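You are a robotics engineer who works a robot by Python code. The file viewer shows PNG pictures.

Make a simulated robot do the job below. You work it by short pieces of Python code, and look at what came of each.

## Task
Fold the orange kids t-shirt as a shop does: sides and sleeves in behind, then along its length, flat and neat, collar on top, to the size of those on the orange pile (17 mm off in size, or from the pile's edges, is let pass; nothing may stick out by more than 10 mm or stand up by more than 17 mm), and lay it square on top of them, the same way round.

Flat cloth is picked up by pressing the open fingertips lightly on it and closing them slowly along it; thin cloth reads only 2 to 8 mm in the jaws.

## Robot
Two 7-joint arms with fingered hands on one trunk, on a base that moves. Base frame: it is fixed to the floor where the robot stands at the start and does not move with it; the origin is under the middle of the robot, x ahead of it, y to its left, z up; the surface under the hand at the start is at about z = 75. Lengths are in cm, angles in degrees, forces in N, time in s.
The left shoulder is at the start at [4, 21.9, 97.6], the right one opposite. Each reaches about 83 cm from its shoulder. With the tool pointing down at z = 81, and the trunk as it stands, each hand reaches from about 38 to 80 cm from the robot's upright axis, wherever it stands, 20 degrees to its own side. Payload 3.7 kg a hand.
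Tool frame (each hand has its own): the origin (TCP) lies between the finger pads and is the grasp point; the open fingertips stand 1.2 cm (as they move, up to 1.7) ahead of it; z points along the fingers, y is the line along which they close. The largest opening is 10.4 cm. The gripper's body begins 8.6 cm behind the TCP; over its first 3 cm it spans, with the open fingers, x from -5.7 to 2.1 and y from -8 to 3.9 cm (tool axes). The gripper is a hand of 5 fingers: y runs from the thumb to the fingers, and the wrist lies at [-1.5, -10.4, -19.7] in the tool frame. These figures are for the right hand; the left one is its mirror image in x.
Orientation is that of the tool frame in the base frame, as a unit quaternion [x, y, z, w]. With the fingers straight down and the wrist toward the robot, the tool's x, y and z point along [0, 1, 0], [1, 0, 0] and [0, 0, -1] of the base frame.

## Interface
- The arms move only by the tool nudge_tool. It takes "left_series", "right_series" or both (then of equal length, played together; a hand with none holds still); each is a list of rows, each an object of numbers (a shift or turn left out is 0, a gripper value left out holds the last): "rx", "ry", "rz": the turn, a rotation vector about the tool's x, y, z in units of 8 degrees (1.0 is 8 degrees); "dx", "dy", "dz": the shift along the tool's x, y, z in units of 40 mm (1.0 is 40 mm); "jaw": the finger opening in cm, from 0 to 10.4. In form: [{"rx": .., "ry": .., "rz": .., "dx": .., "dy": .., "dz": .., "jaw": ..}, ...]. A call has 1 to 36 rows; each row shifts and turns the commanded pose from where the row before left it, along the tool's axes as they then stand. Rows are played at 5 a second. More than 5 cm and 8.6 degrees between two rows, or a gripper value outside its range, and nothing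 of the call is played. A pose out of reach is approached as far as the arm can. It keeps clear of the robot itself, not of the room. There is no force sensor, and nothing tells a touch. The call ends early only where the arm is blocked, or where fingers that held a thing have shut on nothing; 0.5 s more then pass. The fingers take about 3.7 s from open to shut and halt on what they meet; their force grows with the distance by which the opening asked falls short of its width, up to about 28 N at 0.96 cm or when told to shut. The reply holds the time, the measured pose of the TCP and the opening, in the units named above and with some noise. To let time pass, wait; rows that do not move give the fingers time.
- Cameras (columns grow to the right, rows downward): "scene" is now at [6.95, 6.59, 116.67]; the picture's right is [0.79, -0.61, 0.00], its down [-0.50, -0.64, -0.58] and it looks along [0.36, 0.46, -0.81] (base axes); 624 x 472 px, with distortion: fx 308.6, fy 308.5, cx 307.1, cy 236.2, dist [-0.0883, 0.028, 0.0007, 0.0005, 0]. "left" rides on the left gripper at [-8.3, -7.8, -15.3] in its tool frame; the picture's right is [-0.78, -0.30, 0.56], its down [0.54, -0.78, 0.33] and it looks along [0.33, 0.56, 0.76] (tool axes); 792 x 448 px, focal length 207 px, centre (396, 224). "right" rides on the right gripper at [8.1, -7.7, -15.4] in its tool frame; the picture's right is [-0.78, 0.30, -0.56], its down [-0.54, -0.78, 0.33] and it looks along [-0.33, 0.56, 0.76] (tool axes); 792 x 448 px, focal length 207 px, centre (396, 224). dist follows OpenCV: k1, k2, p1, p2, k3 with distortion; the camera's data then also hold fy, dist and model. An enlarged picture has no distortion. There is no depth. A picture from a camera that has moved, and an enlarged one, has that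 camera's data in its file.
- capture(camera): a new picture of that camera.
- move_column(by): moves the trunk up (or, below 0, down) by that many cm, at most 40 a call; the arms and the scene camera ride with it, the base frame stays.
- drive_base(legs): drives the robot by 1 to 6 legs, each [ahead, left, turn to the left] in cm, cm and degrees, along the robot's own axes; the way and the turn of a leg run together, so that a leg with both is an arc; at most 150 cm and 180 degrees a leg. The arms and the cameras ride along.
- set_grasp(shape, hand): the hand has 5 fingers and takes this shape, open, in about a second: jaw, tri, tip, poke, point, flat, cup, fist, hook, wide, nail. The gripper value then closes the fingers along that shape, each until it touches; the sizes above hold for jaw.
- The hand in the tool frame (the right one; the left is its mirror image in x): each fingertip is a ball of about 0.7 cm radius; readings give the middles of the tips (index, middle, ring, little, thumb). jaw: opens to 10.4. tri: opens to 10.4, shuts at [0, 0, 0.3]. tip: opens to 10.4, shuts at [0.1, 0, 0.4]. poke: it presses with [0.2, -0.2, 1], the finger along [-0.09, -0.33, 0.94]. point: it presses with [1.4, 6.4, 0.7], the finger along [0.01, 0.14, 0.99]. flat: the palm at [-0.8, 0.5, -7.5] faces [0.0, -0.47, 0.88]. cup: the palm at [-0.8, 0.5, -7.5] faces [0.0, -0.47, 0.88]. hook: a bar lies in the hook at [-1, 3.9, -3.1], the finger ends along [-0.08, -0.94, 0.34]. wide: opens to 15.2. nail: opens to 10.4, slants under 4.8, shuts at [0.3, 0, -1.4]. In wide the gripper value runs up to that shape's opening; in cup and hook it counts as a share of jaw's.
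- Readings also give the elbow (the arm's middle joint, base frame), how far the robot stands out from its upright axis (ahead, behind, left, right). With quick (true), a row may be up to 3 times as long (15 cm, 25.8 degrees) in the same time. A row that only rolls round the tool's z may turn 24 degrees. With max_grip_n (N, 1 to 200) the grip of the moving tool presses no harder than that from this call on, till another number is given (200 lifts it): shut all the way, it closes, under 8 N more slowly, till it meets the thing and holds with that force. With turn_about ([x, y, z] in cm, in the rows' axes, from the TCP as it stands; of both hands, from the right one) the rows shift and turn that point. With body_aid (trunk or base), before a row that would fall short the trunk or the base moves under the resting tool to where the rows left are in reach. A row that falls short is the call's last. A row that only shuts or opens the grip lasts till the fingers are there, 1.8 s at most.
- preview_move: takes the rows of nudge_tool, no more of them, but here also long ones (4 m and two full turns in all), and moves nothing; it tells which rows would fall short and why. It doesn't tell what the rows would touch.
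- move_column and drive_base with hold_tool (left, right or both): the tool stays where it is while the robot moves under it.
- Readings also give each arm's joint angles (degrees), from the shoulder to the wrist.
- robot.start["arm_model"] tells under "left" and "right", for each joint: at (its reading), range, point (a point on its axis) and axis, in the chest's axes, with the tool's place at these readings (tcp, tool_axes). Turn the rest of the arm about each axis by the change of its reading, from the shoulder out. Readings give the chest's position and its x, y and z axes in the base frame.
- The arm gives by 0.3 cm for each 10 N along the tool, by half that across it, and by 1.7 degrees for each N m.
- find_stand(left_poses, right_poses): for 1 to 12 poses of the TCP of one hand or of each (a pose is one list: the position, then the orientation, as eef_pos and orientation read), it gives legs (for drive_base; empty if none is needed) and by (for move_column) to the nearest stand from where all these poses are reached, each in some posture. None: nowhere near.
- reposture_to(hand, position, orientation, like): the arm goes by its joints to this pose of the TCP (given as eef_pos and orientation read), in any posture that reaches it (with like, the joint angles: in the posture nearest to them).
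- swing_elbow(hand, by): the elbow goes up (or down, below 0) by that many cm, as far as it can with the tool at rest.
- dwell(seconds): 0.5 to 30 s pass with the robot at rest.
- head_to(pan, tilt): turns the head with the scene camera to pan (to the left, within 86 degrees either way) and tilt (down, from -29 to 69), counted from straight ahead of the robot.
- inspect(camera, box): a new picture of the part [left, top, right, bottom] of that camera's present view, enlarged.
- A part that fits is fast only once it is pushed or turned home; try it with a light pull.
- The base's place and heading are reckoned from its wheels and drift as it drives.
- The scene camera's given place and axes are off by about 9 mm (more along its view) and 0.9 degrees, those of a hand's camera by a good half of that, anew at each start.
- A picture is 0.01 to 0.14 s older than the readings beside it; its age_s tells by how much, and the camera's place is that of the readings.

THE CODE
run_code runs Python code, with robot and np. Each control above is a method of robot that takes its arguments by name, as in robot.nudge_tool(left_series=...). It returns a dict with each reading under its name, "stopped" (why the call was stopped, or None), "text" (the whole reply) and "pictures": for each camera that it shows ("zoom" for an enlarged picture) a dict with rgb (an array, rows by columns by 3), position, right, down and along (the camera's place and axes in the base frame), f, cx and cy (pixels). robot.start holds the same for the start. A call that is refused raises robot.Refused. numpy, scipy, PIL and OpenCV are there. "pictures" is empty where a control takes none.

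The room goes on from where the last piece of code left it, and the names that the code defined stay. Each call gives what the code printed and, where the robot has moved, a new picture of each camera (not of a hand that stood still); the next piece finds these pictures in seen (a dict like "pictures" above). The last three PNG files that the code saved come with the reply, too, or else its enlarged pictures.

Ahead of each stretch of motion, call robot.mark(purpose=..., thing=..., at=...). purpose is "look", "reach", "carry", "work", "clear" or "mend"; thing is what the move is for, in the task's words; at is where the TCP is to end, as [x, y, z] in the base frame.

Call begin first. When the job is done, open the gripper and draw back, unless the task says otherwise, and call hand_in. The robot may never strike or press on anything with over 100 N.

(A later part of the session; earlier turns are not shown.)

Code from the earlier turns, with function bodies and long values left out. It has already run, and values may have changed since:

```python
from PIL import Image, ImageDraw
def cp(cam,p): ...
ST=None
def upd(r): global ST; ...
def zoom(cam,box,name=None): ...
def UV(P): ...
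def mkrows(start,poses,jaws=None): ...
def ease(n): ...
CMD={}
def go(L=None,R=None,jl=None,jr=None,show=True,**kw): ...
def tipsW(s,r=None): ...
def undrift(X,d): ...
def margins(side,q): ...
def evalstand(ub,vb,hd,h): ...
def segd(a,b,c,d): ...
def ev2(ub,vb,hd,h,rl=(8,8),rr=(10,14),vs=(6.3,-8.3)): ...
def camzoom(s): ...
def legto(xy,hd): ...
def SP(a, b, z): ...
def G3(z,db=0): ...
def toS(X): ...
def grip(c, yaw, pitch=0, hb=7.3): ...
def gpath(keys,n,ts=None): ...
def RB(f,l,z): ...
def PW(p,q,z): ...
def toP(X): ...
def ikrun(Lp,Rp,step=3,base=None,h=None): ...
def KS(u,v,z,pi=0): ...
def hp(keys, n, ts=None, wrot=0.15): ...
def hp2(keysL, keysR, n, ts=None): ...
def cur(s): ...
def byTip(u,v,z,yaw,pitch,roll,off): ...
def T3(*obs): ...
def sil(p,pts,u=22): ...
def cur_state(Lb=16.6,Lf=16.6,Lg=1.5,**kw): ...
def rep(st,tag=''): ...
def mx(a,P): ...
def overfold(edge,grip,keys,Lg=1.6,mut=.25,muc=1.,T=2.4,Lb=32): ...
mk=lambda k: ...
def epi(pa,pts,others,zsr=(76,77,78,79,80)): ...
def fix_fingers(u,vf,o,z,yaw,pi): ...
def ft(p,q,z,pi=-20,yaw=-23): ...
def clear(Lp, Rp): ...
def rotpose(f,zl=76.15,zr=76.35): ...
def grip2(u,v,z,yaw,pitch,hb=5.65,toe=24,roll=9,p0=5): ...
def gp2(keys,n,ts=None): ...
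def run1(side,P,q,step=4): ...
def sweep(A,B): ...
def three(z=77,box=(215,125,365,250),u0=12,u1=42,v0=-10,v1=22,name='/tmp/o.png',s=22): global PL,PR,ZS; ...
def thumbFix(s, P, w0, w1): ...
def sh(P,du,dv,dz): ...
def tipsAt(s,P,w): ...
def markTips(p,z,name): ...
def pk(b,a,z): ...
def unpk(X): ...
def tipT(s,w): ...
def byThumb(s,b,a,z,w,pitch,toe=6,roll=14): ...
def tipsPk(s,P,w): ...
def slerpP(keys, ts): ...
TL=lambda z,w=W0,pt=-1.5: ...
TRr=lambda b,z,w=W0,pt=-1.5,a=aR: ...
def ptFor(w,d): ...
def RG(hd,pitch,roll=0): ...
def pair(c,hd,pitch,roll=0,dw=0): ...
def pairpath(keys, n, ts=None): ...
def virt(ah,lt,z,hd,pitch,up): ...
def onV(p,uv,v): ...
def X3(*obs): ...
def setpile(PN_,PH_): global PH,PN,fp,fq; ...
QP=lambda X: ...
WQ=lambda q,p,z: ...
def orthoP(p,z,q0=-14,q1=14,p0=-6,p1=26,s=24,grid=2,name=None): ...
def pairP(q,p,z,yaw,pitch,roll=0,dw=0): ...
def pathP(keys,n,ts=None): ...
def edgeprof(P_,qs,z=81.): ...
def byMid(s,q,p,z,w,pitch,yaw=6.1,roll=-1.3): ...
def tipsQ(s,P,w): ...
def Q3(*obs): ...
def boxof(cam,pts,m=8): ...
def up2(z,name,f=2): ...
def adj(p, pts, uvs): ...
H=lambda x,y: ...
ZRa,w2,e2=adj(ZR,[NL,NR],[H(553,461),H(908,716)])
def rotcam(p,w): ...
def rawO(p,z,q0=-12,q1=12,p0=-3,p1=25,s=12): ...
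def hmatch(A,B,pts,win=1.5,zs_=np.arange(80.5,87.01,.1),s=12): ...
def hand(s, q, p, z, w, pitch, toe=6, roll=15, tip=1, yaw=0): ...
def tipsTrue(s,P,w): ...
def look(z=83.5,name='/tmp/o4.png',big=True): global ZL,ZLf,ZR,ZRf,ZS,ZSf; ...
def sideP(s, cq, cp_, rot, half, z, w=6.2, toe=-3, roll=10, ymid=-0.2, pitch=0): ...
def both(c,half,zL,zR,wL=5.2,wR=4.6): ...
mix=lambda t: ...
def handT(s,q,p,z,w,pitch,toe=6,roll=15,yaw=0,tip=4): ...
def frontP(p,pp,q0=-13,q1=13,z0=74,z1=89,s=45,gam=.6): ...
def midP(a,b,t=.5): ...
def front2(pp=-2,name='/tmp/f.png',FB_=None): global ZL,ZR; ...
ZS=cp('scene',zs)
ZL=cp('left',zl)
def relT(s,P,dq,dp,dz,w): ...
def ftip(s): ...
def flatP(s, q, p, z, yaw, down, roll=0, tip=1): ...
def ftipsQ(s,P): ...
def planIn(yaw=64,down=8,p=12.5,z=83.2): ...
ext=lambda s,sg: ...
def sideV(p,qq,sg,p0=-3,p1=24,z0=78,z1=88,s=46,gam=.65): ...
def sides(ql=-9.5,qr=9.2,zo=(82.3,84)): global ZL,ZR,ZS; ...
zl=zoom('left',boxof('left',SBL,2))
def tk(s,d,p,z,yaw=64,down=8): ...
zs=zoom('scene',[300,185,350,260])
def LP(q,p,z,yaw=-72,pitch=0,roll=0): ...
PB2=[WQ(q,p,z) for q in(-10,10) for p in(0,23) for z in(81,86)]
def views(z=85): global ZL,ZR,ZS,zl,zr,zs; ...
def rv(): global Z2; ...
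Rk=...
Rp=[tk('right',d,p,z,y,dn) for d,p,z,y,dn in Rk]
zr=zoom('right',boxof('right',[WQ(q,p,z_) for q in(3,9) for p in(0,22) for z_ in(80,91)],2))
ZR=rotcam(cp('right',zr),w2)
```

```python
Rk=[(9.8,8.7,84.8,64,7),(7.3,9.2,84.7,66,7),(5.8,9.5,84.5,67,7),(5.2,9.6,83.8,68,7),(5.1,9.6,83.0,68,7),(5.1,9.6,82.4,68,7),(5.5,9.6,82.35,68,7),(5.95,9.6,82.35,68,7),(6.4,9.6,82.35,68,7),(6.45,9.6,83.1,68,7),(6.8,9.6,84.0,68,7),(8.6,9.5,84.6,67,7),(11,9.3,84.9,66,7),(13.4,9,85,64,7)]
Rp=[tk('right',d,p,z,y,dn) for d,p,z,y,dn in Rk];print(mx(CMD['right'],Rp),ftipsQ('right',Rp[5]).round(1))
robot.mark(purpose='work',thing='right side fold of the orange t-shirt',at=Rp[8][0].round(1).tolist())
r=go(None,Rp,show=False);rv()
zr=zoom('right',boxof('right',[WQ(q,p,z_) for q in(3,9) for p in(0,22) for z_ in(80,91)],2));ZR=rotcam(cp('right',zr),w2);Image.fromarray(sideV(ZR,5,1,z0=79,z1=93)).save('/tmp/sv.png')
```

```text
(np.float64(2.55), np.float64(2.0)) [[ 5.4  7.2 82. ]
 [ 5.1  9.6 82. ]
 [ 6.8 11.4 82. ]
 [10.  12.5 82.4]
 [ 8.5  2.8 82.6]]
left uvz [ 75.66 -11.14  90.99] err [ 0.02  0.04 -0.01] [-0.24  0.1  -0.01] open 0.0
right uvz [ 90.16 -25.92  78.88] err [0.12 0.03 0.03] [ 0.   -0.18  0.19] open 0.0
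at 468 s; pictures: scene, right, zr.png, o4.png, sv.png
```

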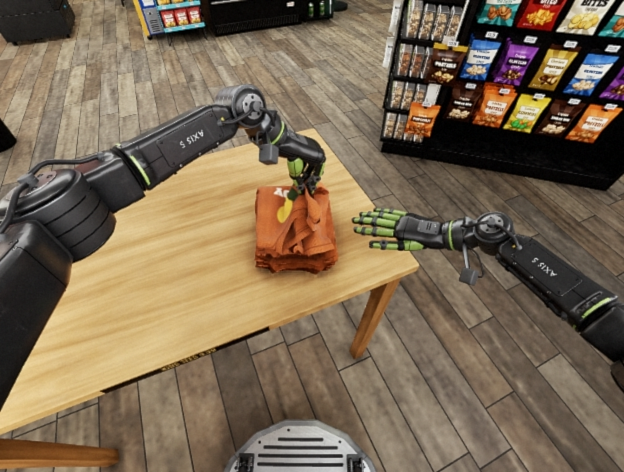

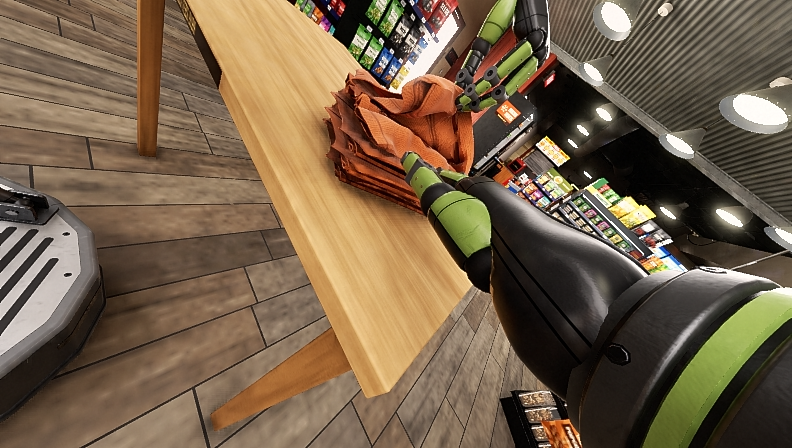

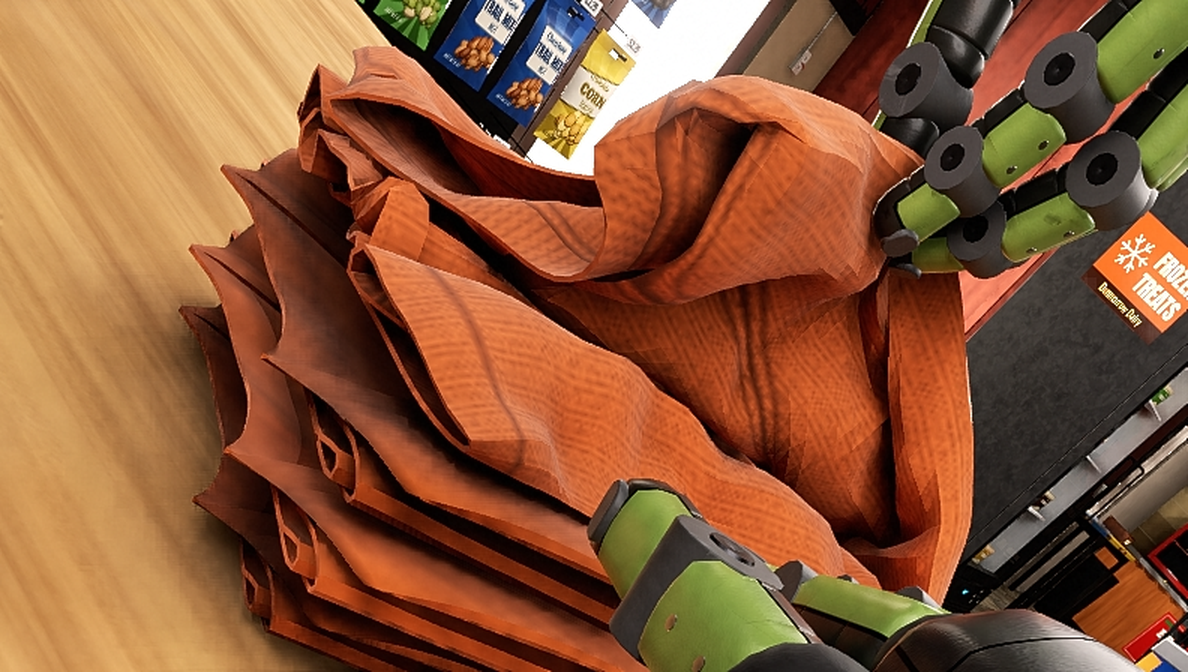

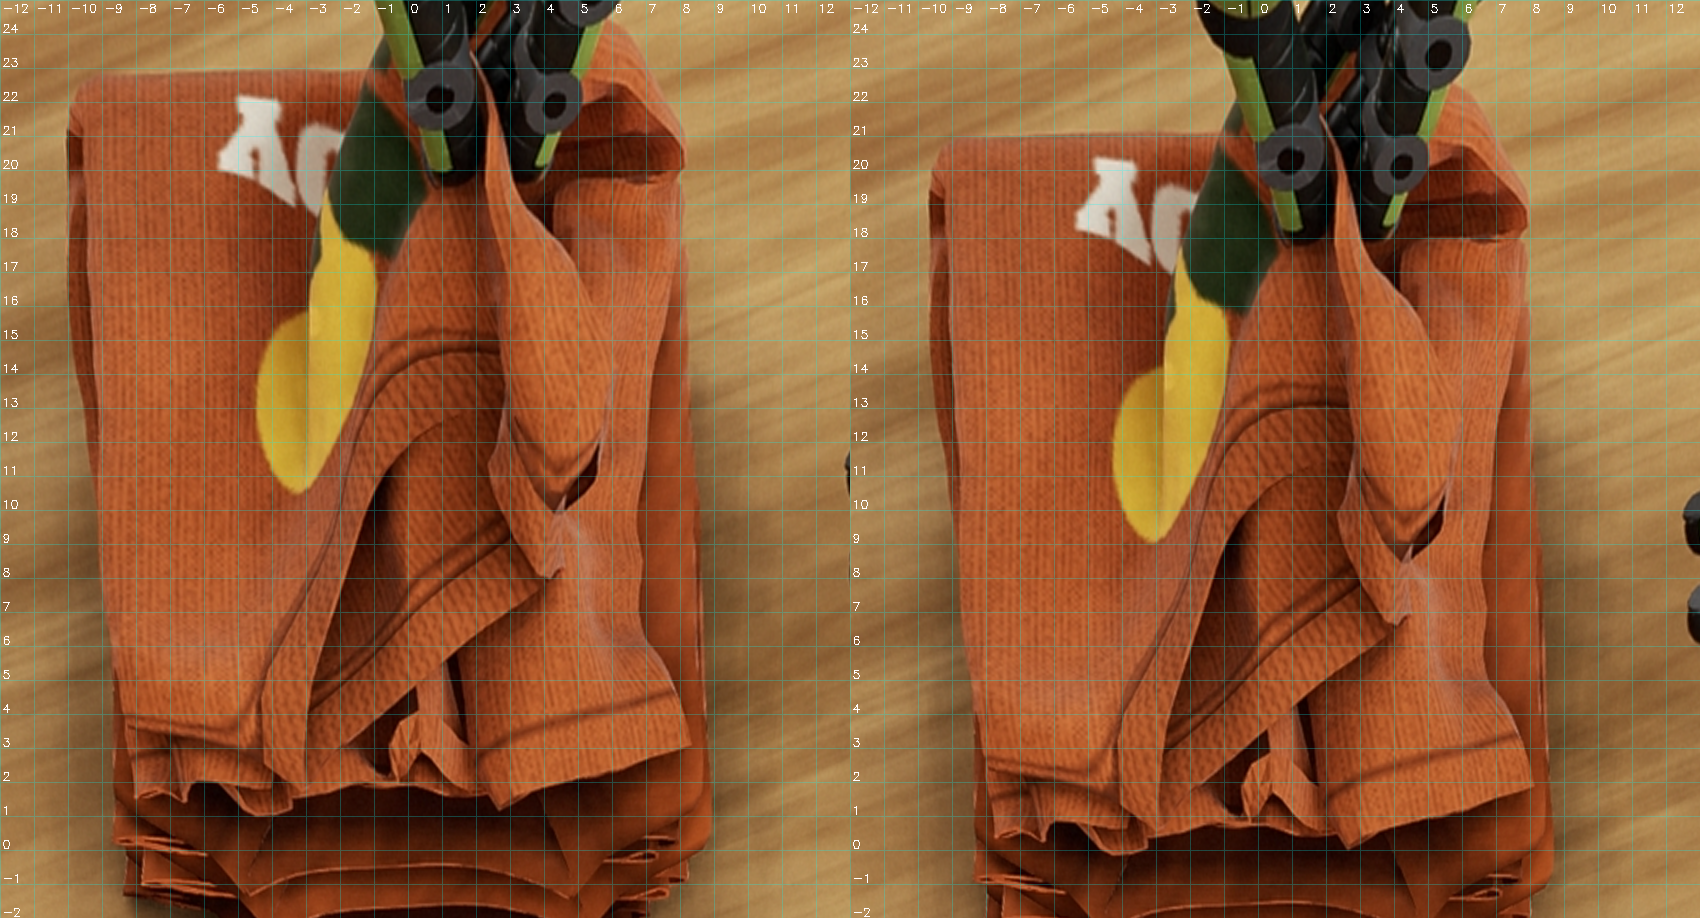

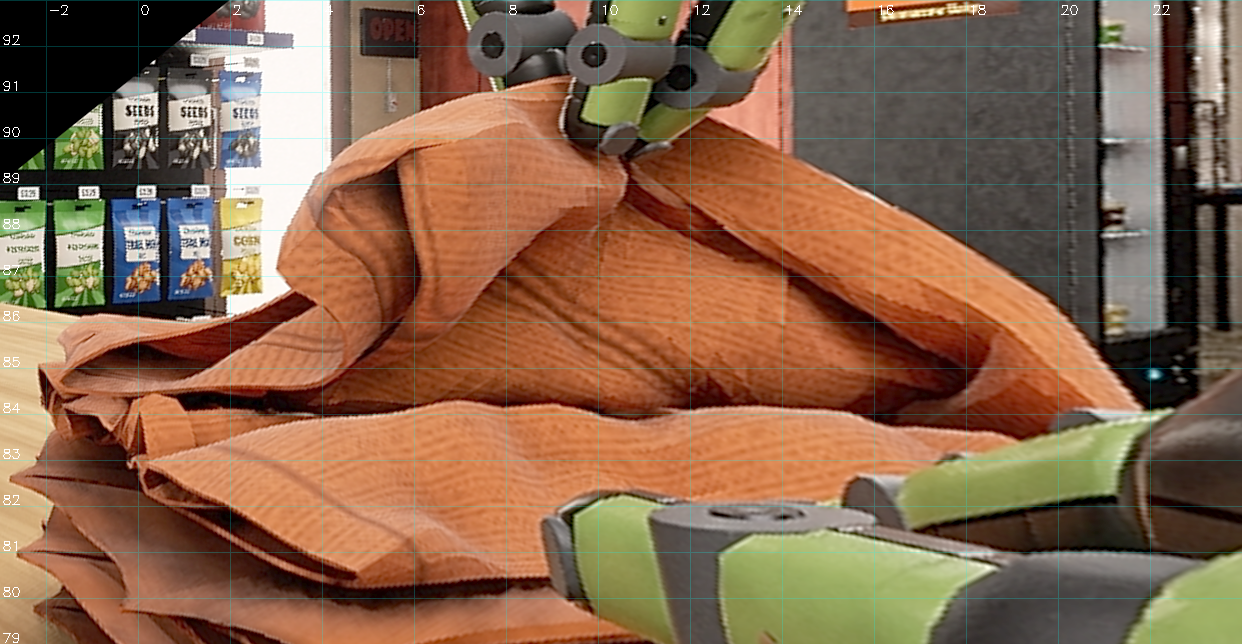

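```python
print(ST['right_fingertips'],ST['right_shape'])
Lp=slerpP([CMD['left'],LP(3.3,10.7,90.0),LP(4.7,9.8,88.4),LP(5.9,9.25,86.7),LP(6.75,9.1,85.3)],ease(10))
robot.mark(purpose='work',thing='top half of the orange t-shirt, right edge',at=Lp[-1][0].round(1).tolist())
r=go(Lp,None,show=False);print(ST['right_fingertips']);rv()
zr=zoom('right',boxof('right',[WQ(q,p,z_) for q in(3,9) for p in(0,22) for z_ in(80,91)],2));ZR=rotcam(cp('right',zr),w2);Image.fromarray(sideV(ZR,7,1,z0=79,z1=90)).save('/tmp/sv.png')
```

```text
[[1.11, 9.38, -2.13], [-0.96, 10.63, -1.91], [-3.38, 9.73, -2.43], [-5.45, 7.6, -3.65], [4.0, 5.59, -4.72]] flat
left uvz [ 78.67 -15.83  85.3 ] err [0.04 0.01 0.  ] [-0.12  0.11 -0.12] open 0.0
right uvz [ 90.16 -25.96  78.85] err [0.08 0.02 0.  ] [ 0.   -0.18  0.19] open 0.0
[[1.11, 9.38, -2.13], [-0.96, 10.63, -1.91], [-3.38, 9.73, -2.43], [-5.45, 7.6, -3.65], [4.0, 5.59, -4.72]]
at 471 s; pictures: scene, left, zr.png, o4.png, sv.png
```

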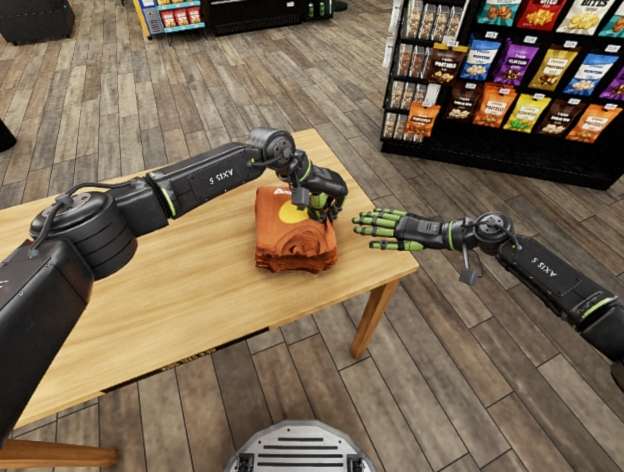

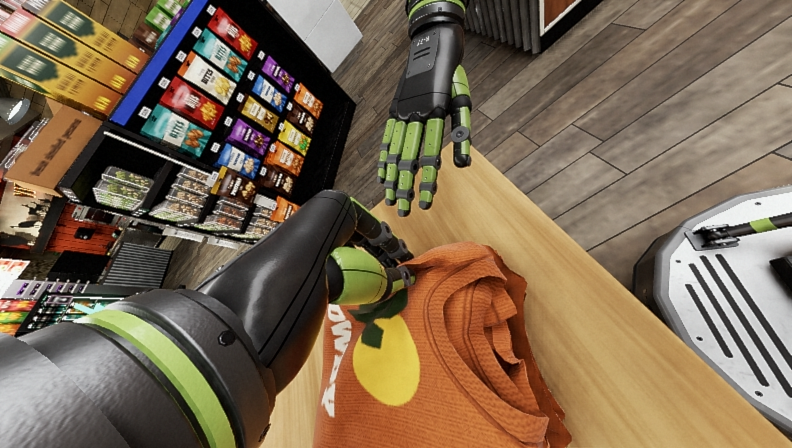

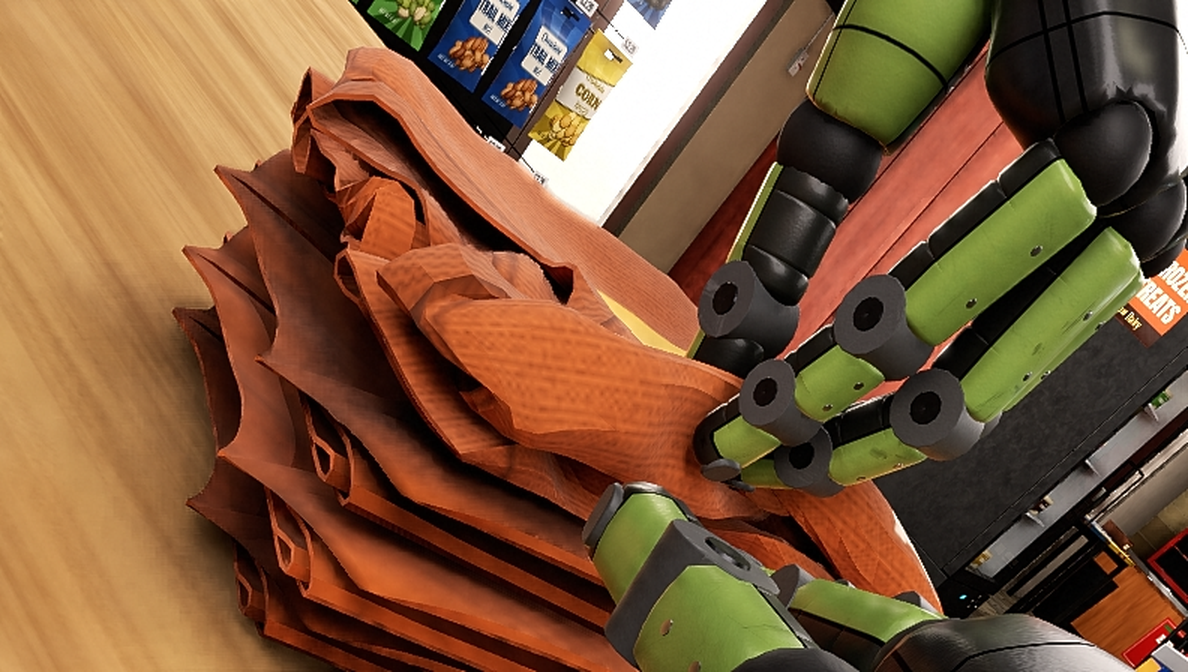

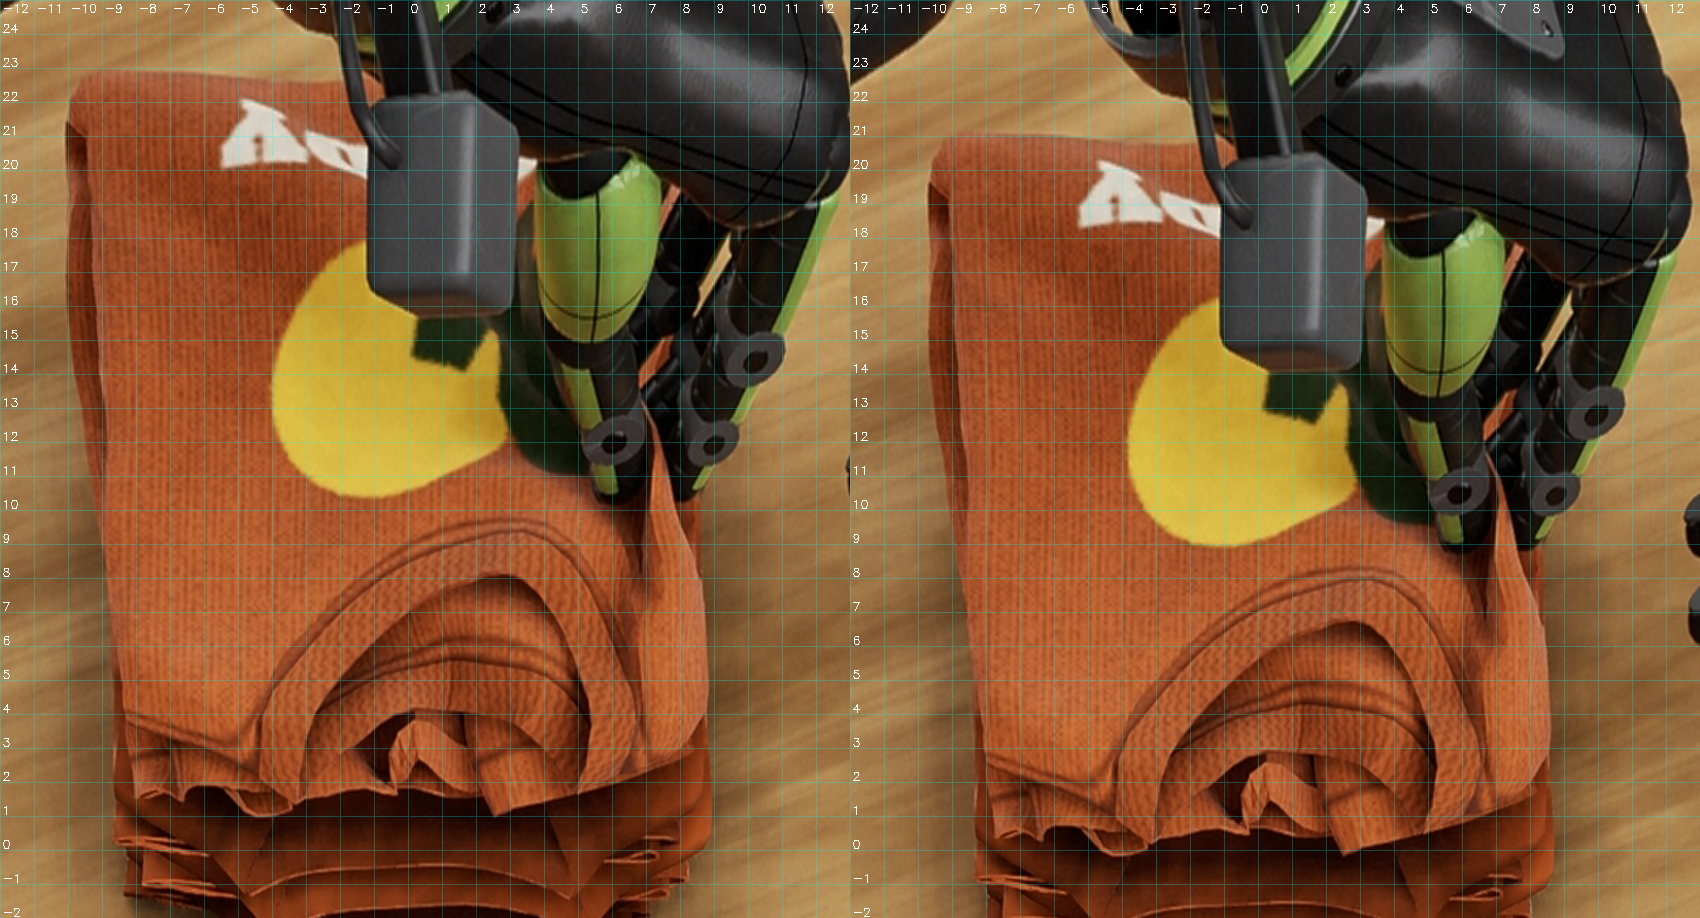

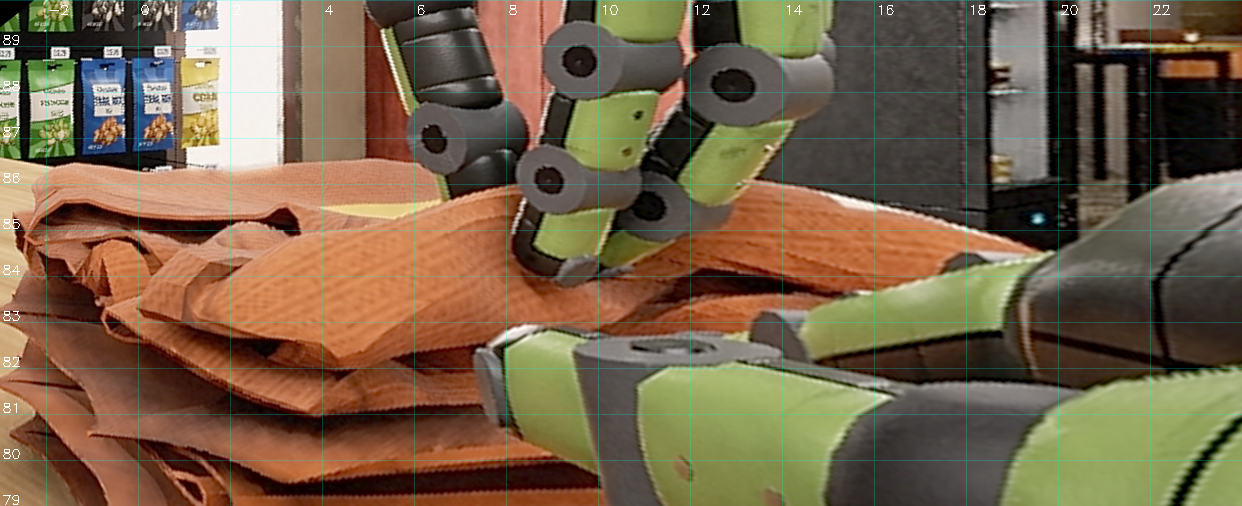

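```python
Lp=[LP(7.0,9.1,85.05),LP(7.05,9.1,85.05),LP(7.05,9.1,85.3)]
robot.mark(purpose='clear',thing='top half of the orange t-shirt',at=LP(1,1,92,-45,12)[0].round(1).tolist())
Lq=slerpP([Lp[-1],LP(6.9,8.9,88),LP(4,5,91.5,-58,8),LP(0,0,92,-42,16)],ease(8))
print(mx(CMD['left'],Lp+Lq),clear(Lp+Lq,[CMD['right']]*11))
r=go(Lp+Lq,None,jl=[None,2.4,2.4]+[None]*8,show=False)
def full(zo=(82.3,84),qq=7.5):
    global ZL,ZR,ZS,zl,zr,zs
    zl=zoom('left',boxof('left',PB2,2));ZL=cp('left',zl);up2(zl,'/tmp/zl.png',1.6)
    zr=zoom('right',boxof('right',[WQ(q,p,z_) for q in(-9,9) for p in(0,22) for z_ in(80,87)],2));ZR=rotcam(cp('right',zr),w2);Image.fromarray(sideV(ZR,qq,1,p0=-5,p1=23,z0=79,z1=89)).save('/tmp/sv.png')
    zs=zoom('scene',[240,172,352,277]);ZS=cp('scene',zs)
    Image.fromarray(np.hstack([orthoP(ZS,z,q0=-12,q1=13,p0=-3,p1=25,s=34,grid=1) for z in zo])).save('/tmp/o4.png')
    print([QP(np.array(p['position'])).round(1) for p in(ZL,ZR,ZS)])
full()
```

```text
(np.float64(2.76), np.float64(8.44)) [29.7 20.5 23.   4.8]
left uvz [ 68.89 -21.66  92.03] err [0.02 0.07 0.03] [0.15 0.05 0.06] open 2.48
right uvz [ 90.17 -25.94  78.83] err [ 0.1   0.02 -0.02] [ 0.   -0.18  0.19] open 0.0
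[array([ -1.3, -14. , 105.5]), array([28.7, -8.4, 89.5]), array([  1.6, -35.6, 136.3])]
at 475 s; pictures: scene, left, zl.png, sv.png, o4.png
```

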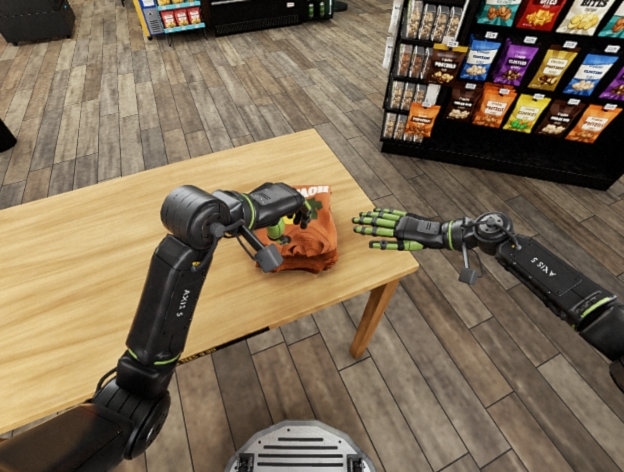

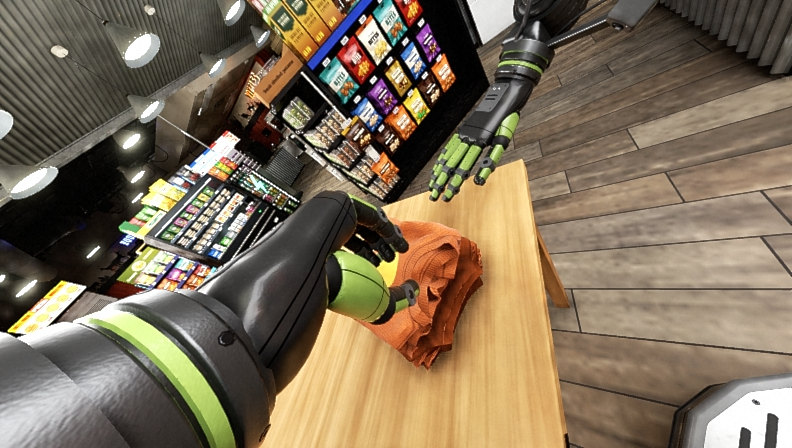

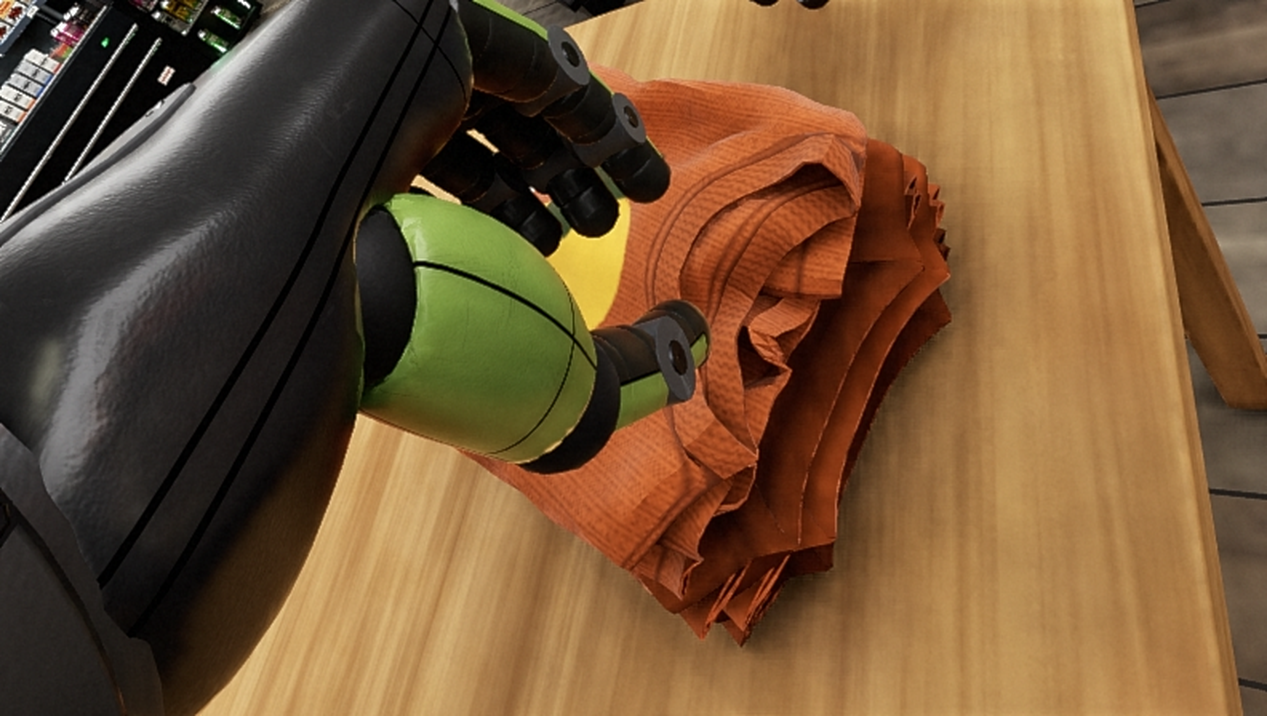

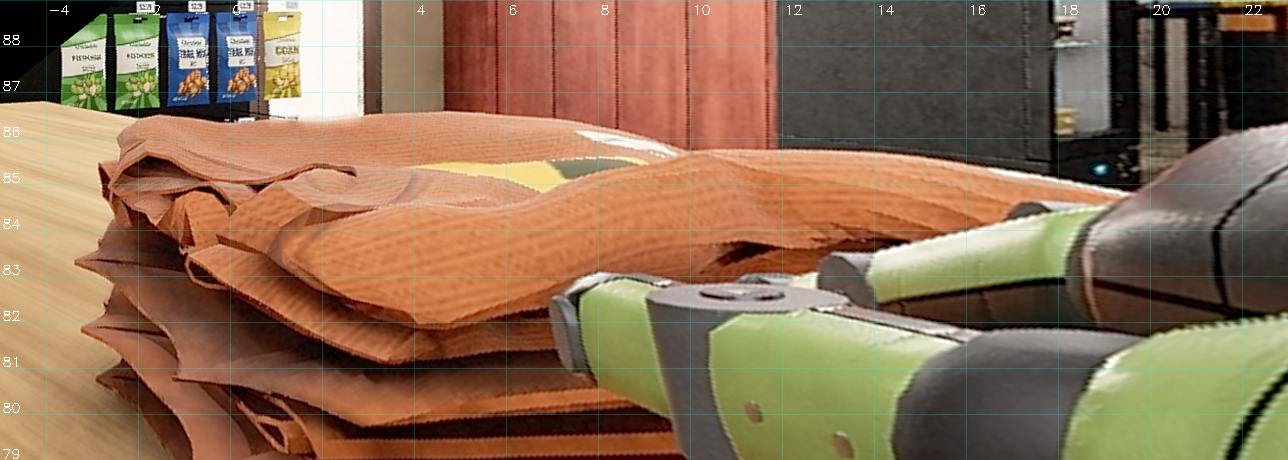

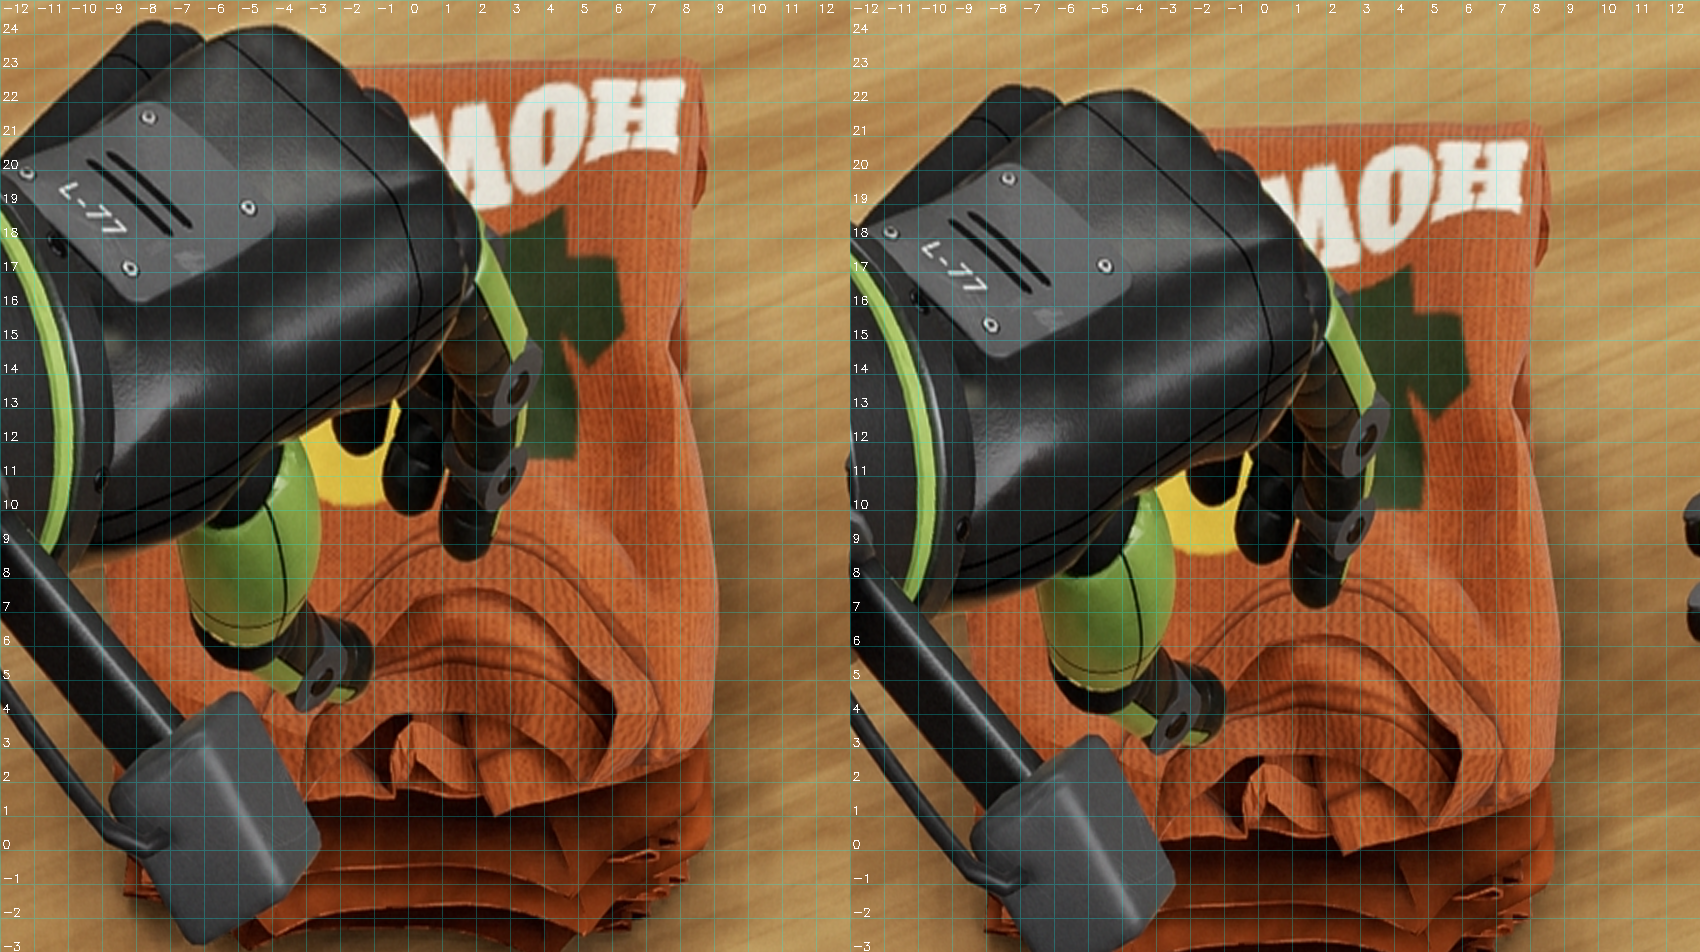

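```python
Lk=[(12.4,18.6,83.1,6),(11.2,19,82.9,6),(10.3,19,82.85,6),(9.6,19,82.8,6),(9.1,19,82.55,5),(8.65,19,82.45,5),(8.2,19,82.45,4),(7.8,19,82.45,4),(7.5,19,82.45,4)]
Lt=[tk('left',d,p,z,58,dn) for d,p,z,dn in Lk]
La=slerpP([CMD['left'],tk('left',4,12.5,93,50,10),tk('left',11.5,16.3,88.5,55,8),tk('left',13.3,18,84.6,58,7)],ease(9))
Rk=[(5.2,86.7),(5.5,85.9),(5.9,85.1),(6.3,84.3),(6.65,83.6),(6.9,83.15),(7.0,82.9),(7.0,82.85),(7.0,82.85)]
Rt=[tk('right',d,12.2,z,76,4) for d,z in Rk]
Ra=[CMD['right']]*3+slerpP([CMD['right'],tk('right',10.5,10.8,87.6,70,6),tk('right',5.6,12.1,87.5,76,4)],ease(6))
print(mx(CMD['left'],La+Lt),mx(CMD['right'],Ra+Rt),clear(La+Lt,Ra+Rt))
for a,b in zip(La,Ra): print(ftipsQ('left',a)[[1,4]].round(1).tolist(),QP(a[0]+a[1]@[-3,-2,-7]).round(1),ftipsQ('right',b)[[1,4]].round(1).tolist())
pv=robot.preview_move(left_series=mkrows(CMD['left'],La+Lt),right_series=mkrows(CMD['right'],Ra+Rt));print(pv['text'][:300])
```

```text
(np.float64(4.2), np.float64(2.41)) (np.float64(1.95), np.float64(2.71)) [35.6 31.2 27.9 13.9]
[[4.4, 8.5, 96.4], [4.3, 1.0, 97.5]] [-1.9 -4.1 97.6] [[13.4, 9.0, 84.6], [16.3, 2.0, 85.2]]
[[2.4, 9.5, 95.5], [2.0, 2.0, 96.7]] [-4.4 -2.9 96.7] [[13.4, 9.0, 84.6], [16.3, 2.0, 85.2]]
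[[-0.3, 10.8, 94.4], [-0.9, 3.3, 95.4]] [-7.5 -1.3 95.4] [[13.4, 9.0, 84.6], [16.3, 2.0, 85.2]]
[[-3.2, 12.2, 93.0], [-4.2, 4.8, 94.0]] [-10.9   0.4  93.8] [[12.9, 9.5, 85.4], [15.9, 2.5, 86.1]]
[[-6.4, 13.8, 91.4], [-7.7, 6.3, 92.3]] [-14.5   2.2  92.1] [[11.8, 10.2, 86.6], [15.1, 3.4, 87.3]]
[[-9.5, 15.2, 89.7], [-11.0, 7.8, 90.6]] [-18.    4.   90.2] [[10.2, 10.9, 87.2], [13.9, 4.3, 87.7]]
[[-11.5, 16.5, 87.9], [-13.2, 9.1, 88.6]] [-20.3   5.5  88.2] [[8.5, 11.5, 87.2], [12.4, 5.0, 87.7]]
[[-12.5, 17.4, 85.8], [-14.5, 10.1, 86.5]] [-21.7   6.7  86. ] [[6.7, 11.9, 87.2], [10.9, 5.6, 87.6]]
[[-13.0, 18.0, 84.3], [-15.1, 10.7, 85.0]] [-22.4   7.4  84.4] [[5.7, 12.1, 87.0], [9.9, 5.8, 87.4]]
every row is in reach
left fingertips at the last pose, as now bent (base frame): [[53.3, -6.9, 76.4], [54.9, -6.3, 76.4], [56.4, -5.5, 76.8], [57.6, -4.7, 77.9], [52.5, -3.3, 74.9]]
right fingertips at the last pose, as now bent (base frame): [[46.0, -25.8, 82.1], [48.4, -25.6, 82.2], [50.1, -27.4,
at 475 s; pictures: scene
```

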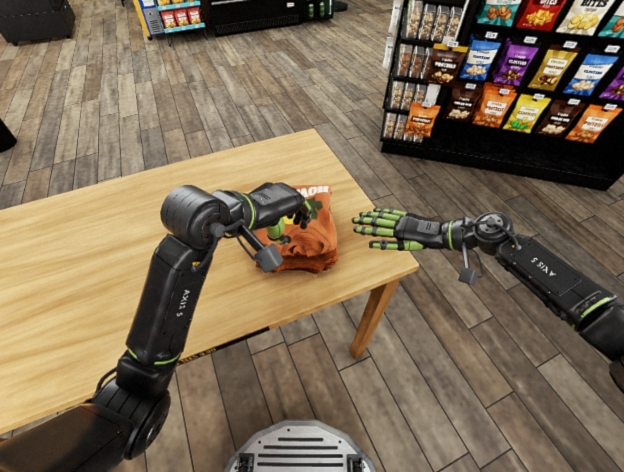

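```python
robot.mark(purpose='reach',thing='far left corner and right edge of the orange t-shirt',at=Lt[0][0].round(1).tolist())
upd(robot.set_grasp(shape='flat',hand='left'))
r=go(La,Ra,show=False);print(ST['left_fingertips'],ST['right_fingertips']);sides(-9.3,7.5)
```

```text
left uvz [54.87 -2.5  78.58] err [ 0.06  0.1  -0.02] [-0.07  0.07  0.01] open 0.0
right uvz [ 85.41 -18.61  80.82] err [ 0.13 -0.05 -0.06] [-0.14  0.17  0.17] open 0.0
[[-1.16, 9.56, -2.38], [1.1, 10.58, -1.89], [3.27, 9.66, -2.35], [5.46, 7.62, -3.6], [-4.12, 5.58, -4.68]] [[1.13, 9.41, -2.03], [-0.96, 10.63, -1.91], [-3.38, 9.73, -2.43], [-5.45, 7.6, -3.65], [4.0, 5.59, -4.72]]
[array([-26.3,  -1.4,  91. ]), array([24.5, -1.7, 90.9]), array([  1.4, -35.5, 136.3])]
at 479 s; pictures: scene, right, left, sv.png, o4.png
```

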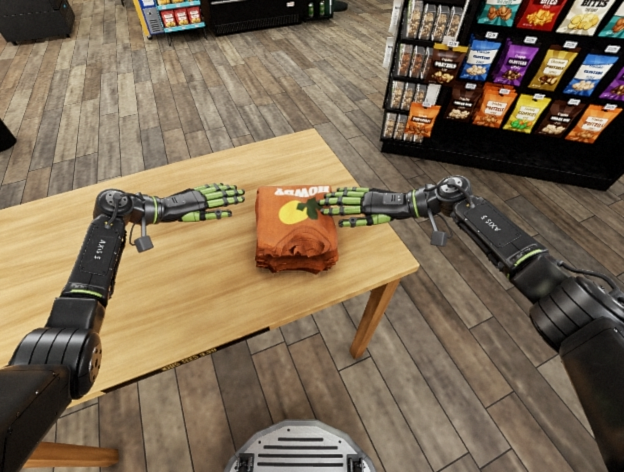

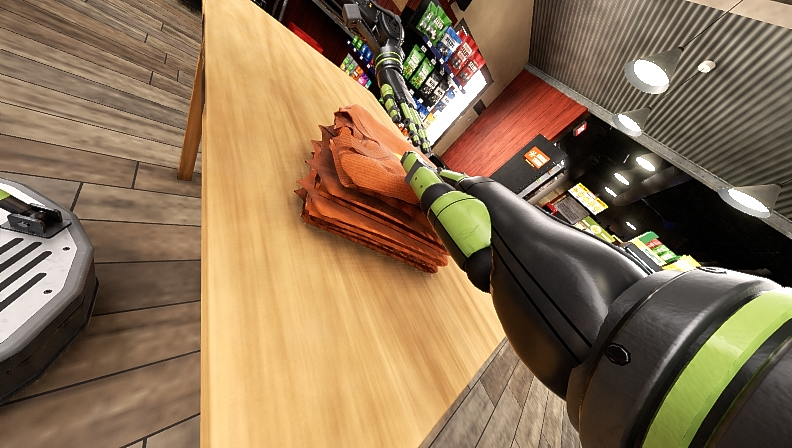

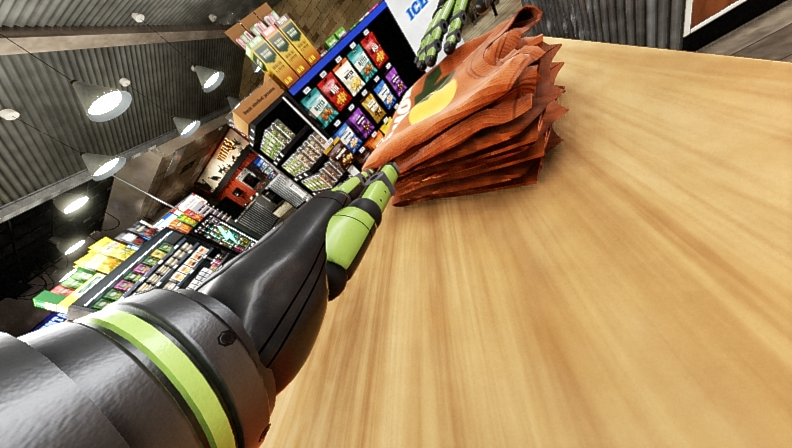

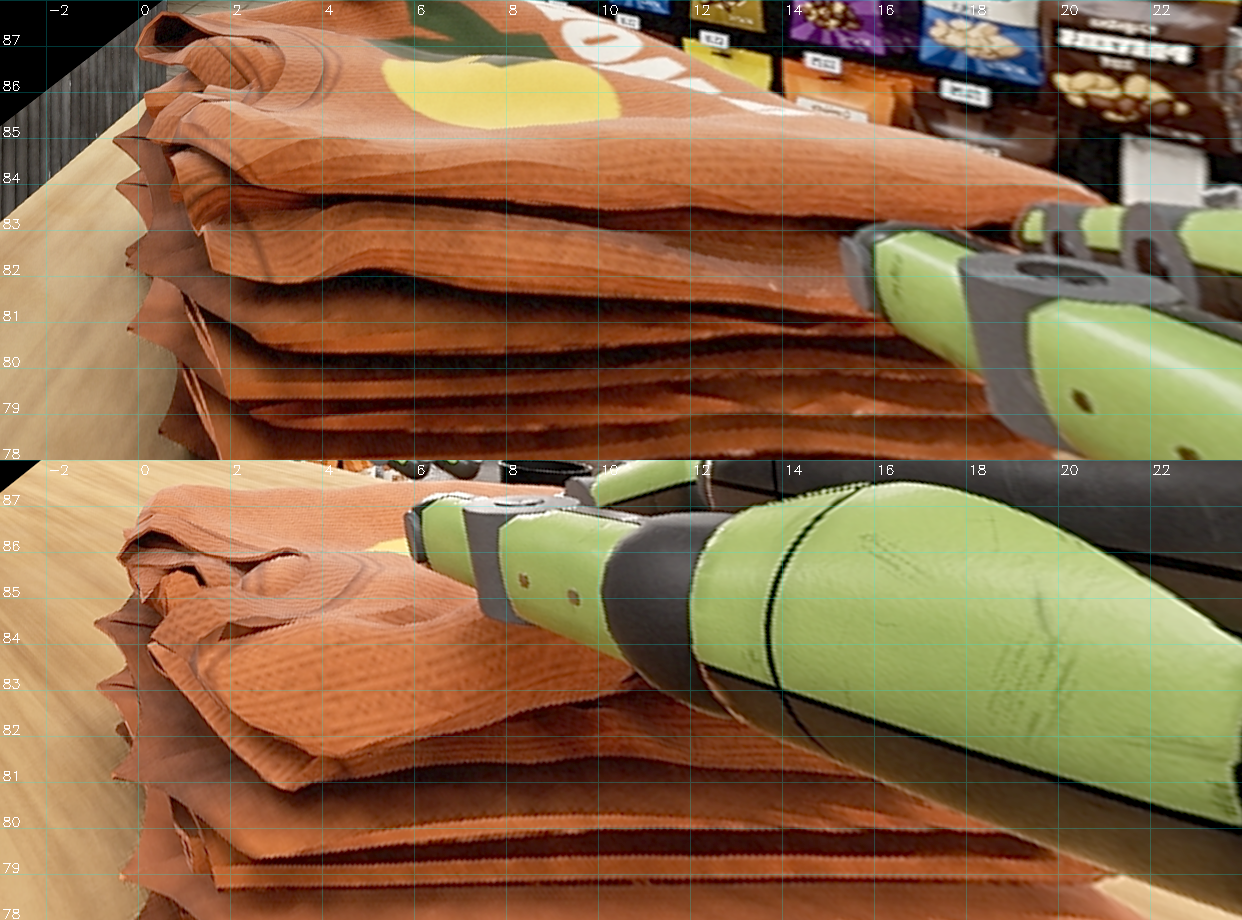

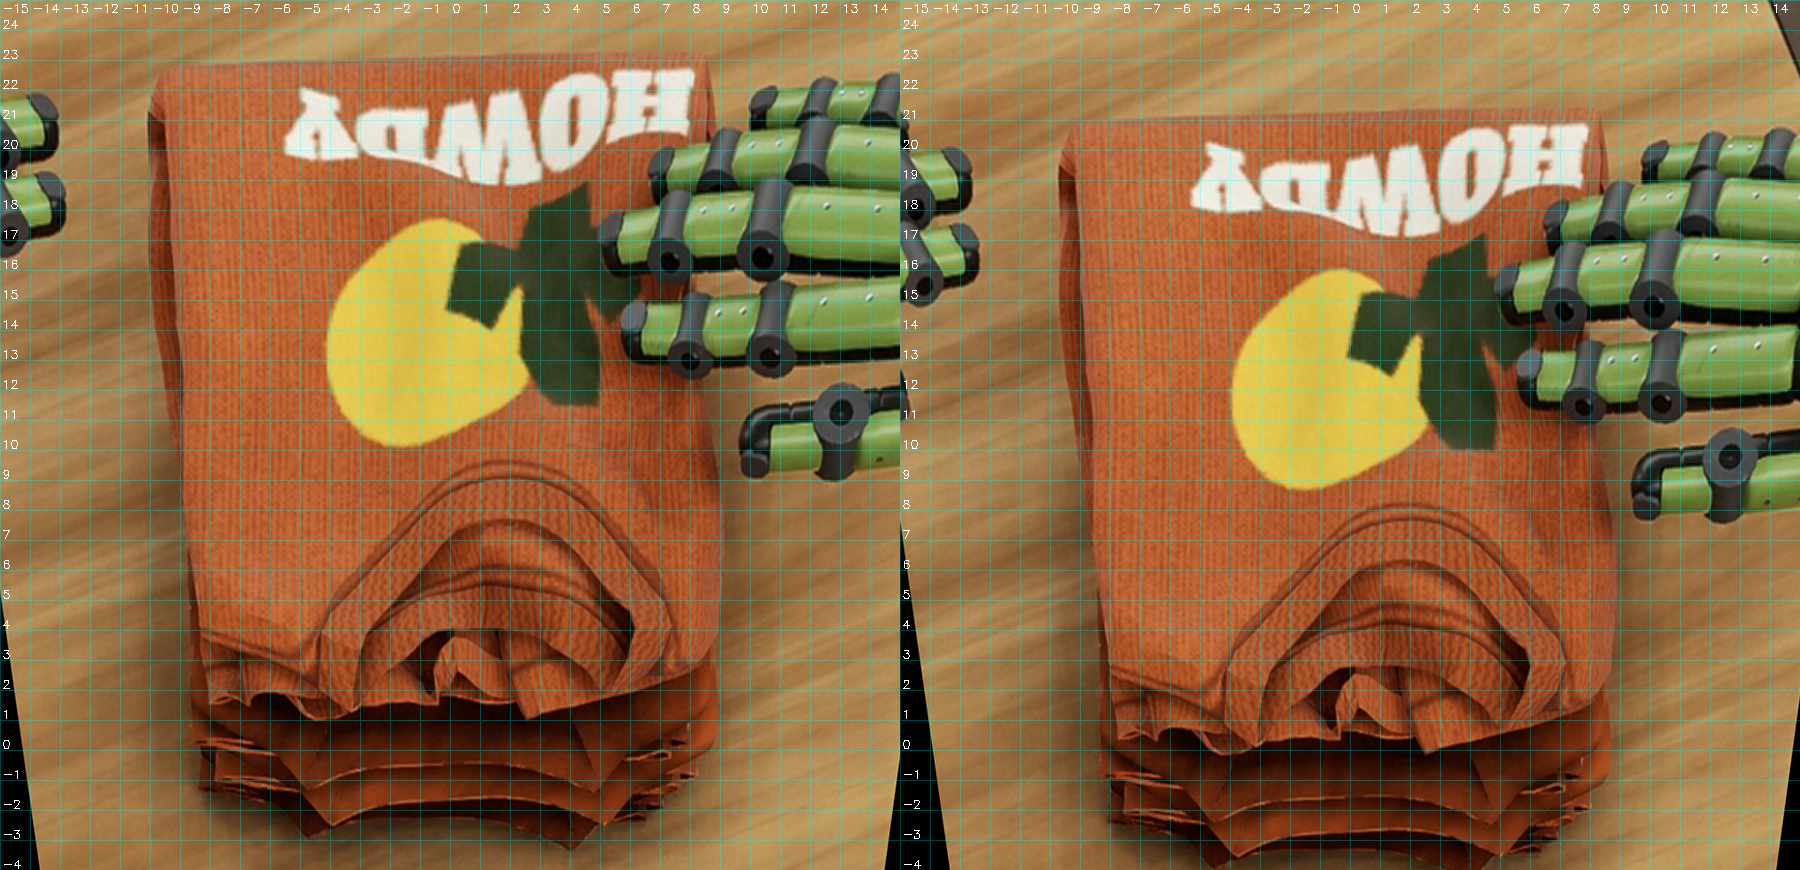

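```python
Lk=[(12.2,18.6,83.3,6),(11.0,19,82.9,6),(10.2,19,82.75,6),(9.5,19,82.65,6),(9.0,19,82.45,5),(8.6,19,82.3,5),(8.2,19,82.3,4),(7.85,19,82.3,4),(7.55,19,82.3,4)]
Lt=[tk('left',d,p,z,58,dn) for d,p,z,dn in Lk]
robot.mark(purpose='work',thing='far left corner and right edge of the orange t-shirt',at=Lt[-1][0].round(1).tolist())
r=go(Lt,Rt,show=False);print(ST['left_fingertips'],ST['right_fingertips']);sides(-9.3,7.5)
```

```text
left uvz [60.91 -3.74 75.8 ] err [ 0.05  0.06 -0.03] [-0.16  0.08  0.11] open 9.61
right uvz [ 86.66 -19.01  76.45] err [0.16 0.04 0.22] [ 0.58 -0.34  0.22] open 0.0
[[-1.07, 9.57, -2.6], [1.13, 10.72, -2.07], [3.27, 9.66, -2.35], [5.46, 7.62, -3.6], [-4.12, 5.58, -4.68]] [[1.17, 9.53, -2.39], [-1.04, 10.56, -2.01], [-3.36, 9.78, -2.41], [-5.45, 7.6, -3.65], [4.0, 5.59, -4.72]]
[array([-20.8,  -0.6,  87.6]), array([25.9, -1.6, 86.3]), array([  1.4, -35.6, 136.3])]
at 482 s; pictures: scene, right, left, sv.png, o4.png
```

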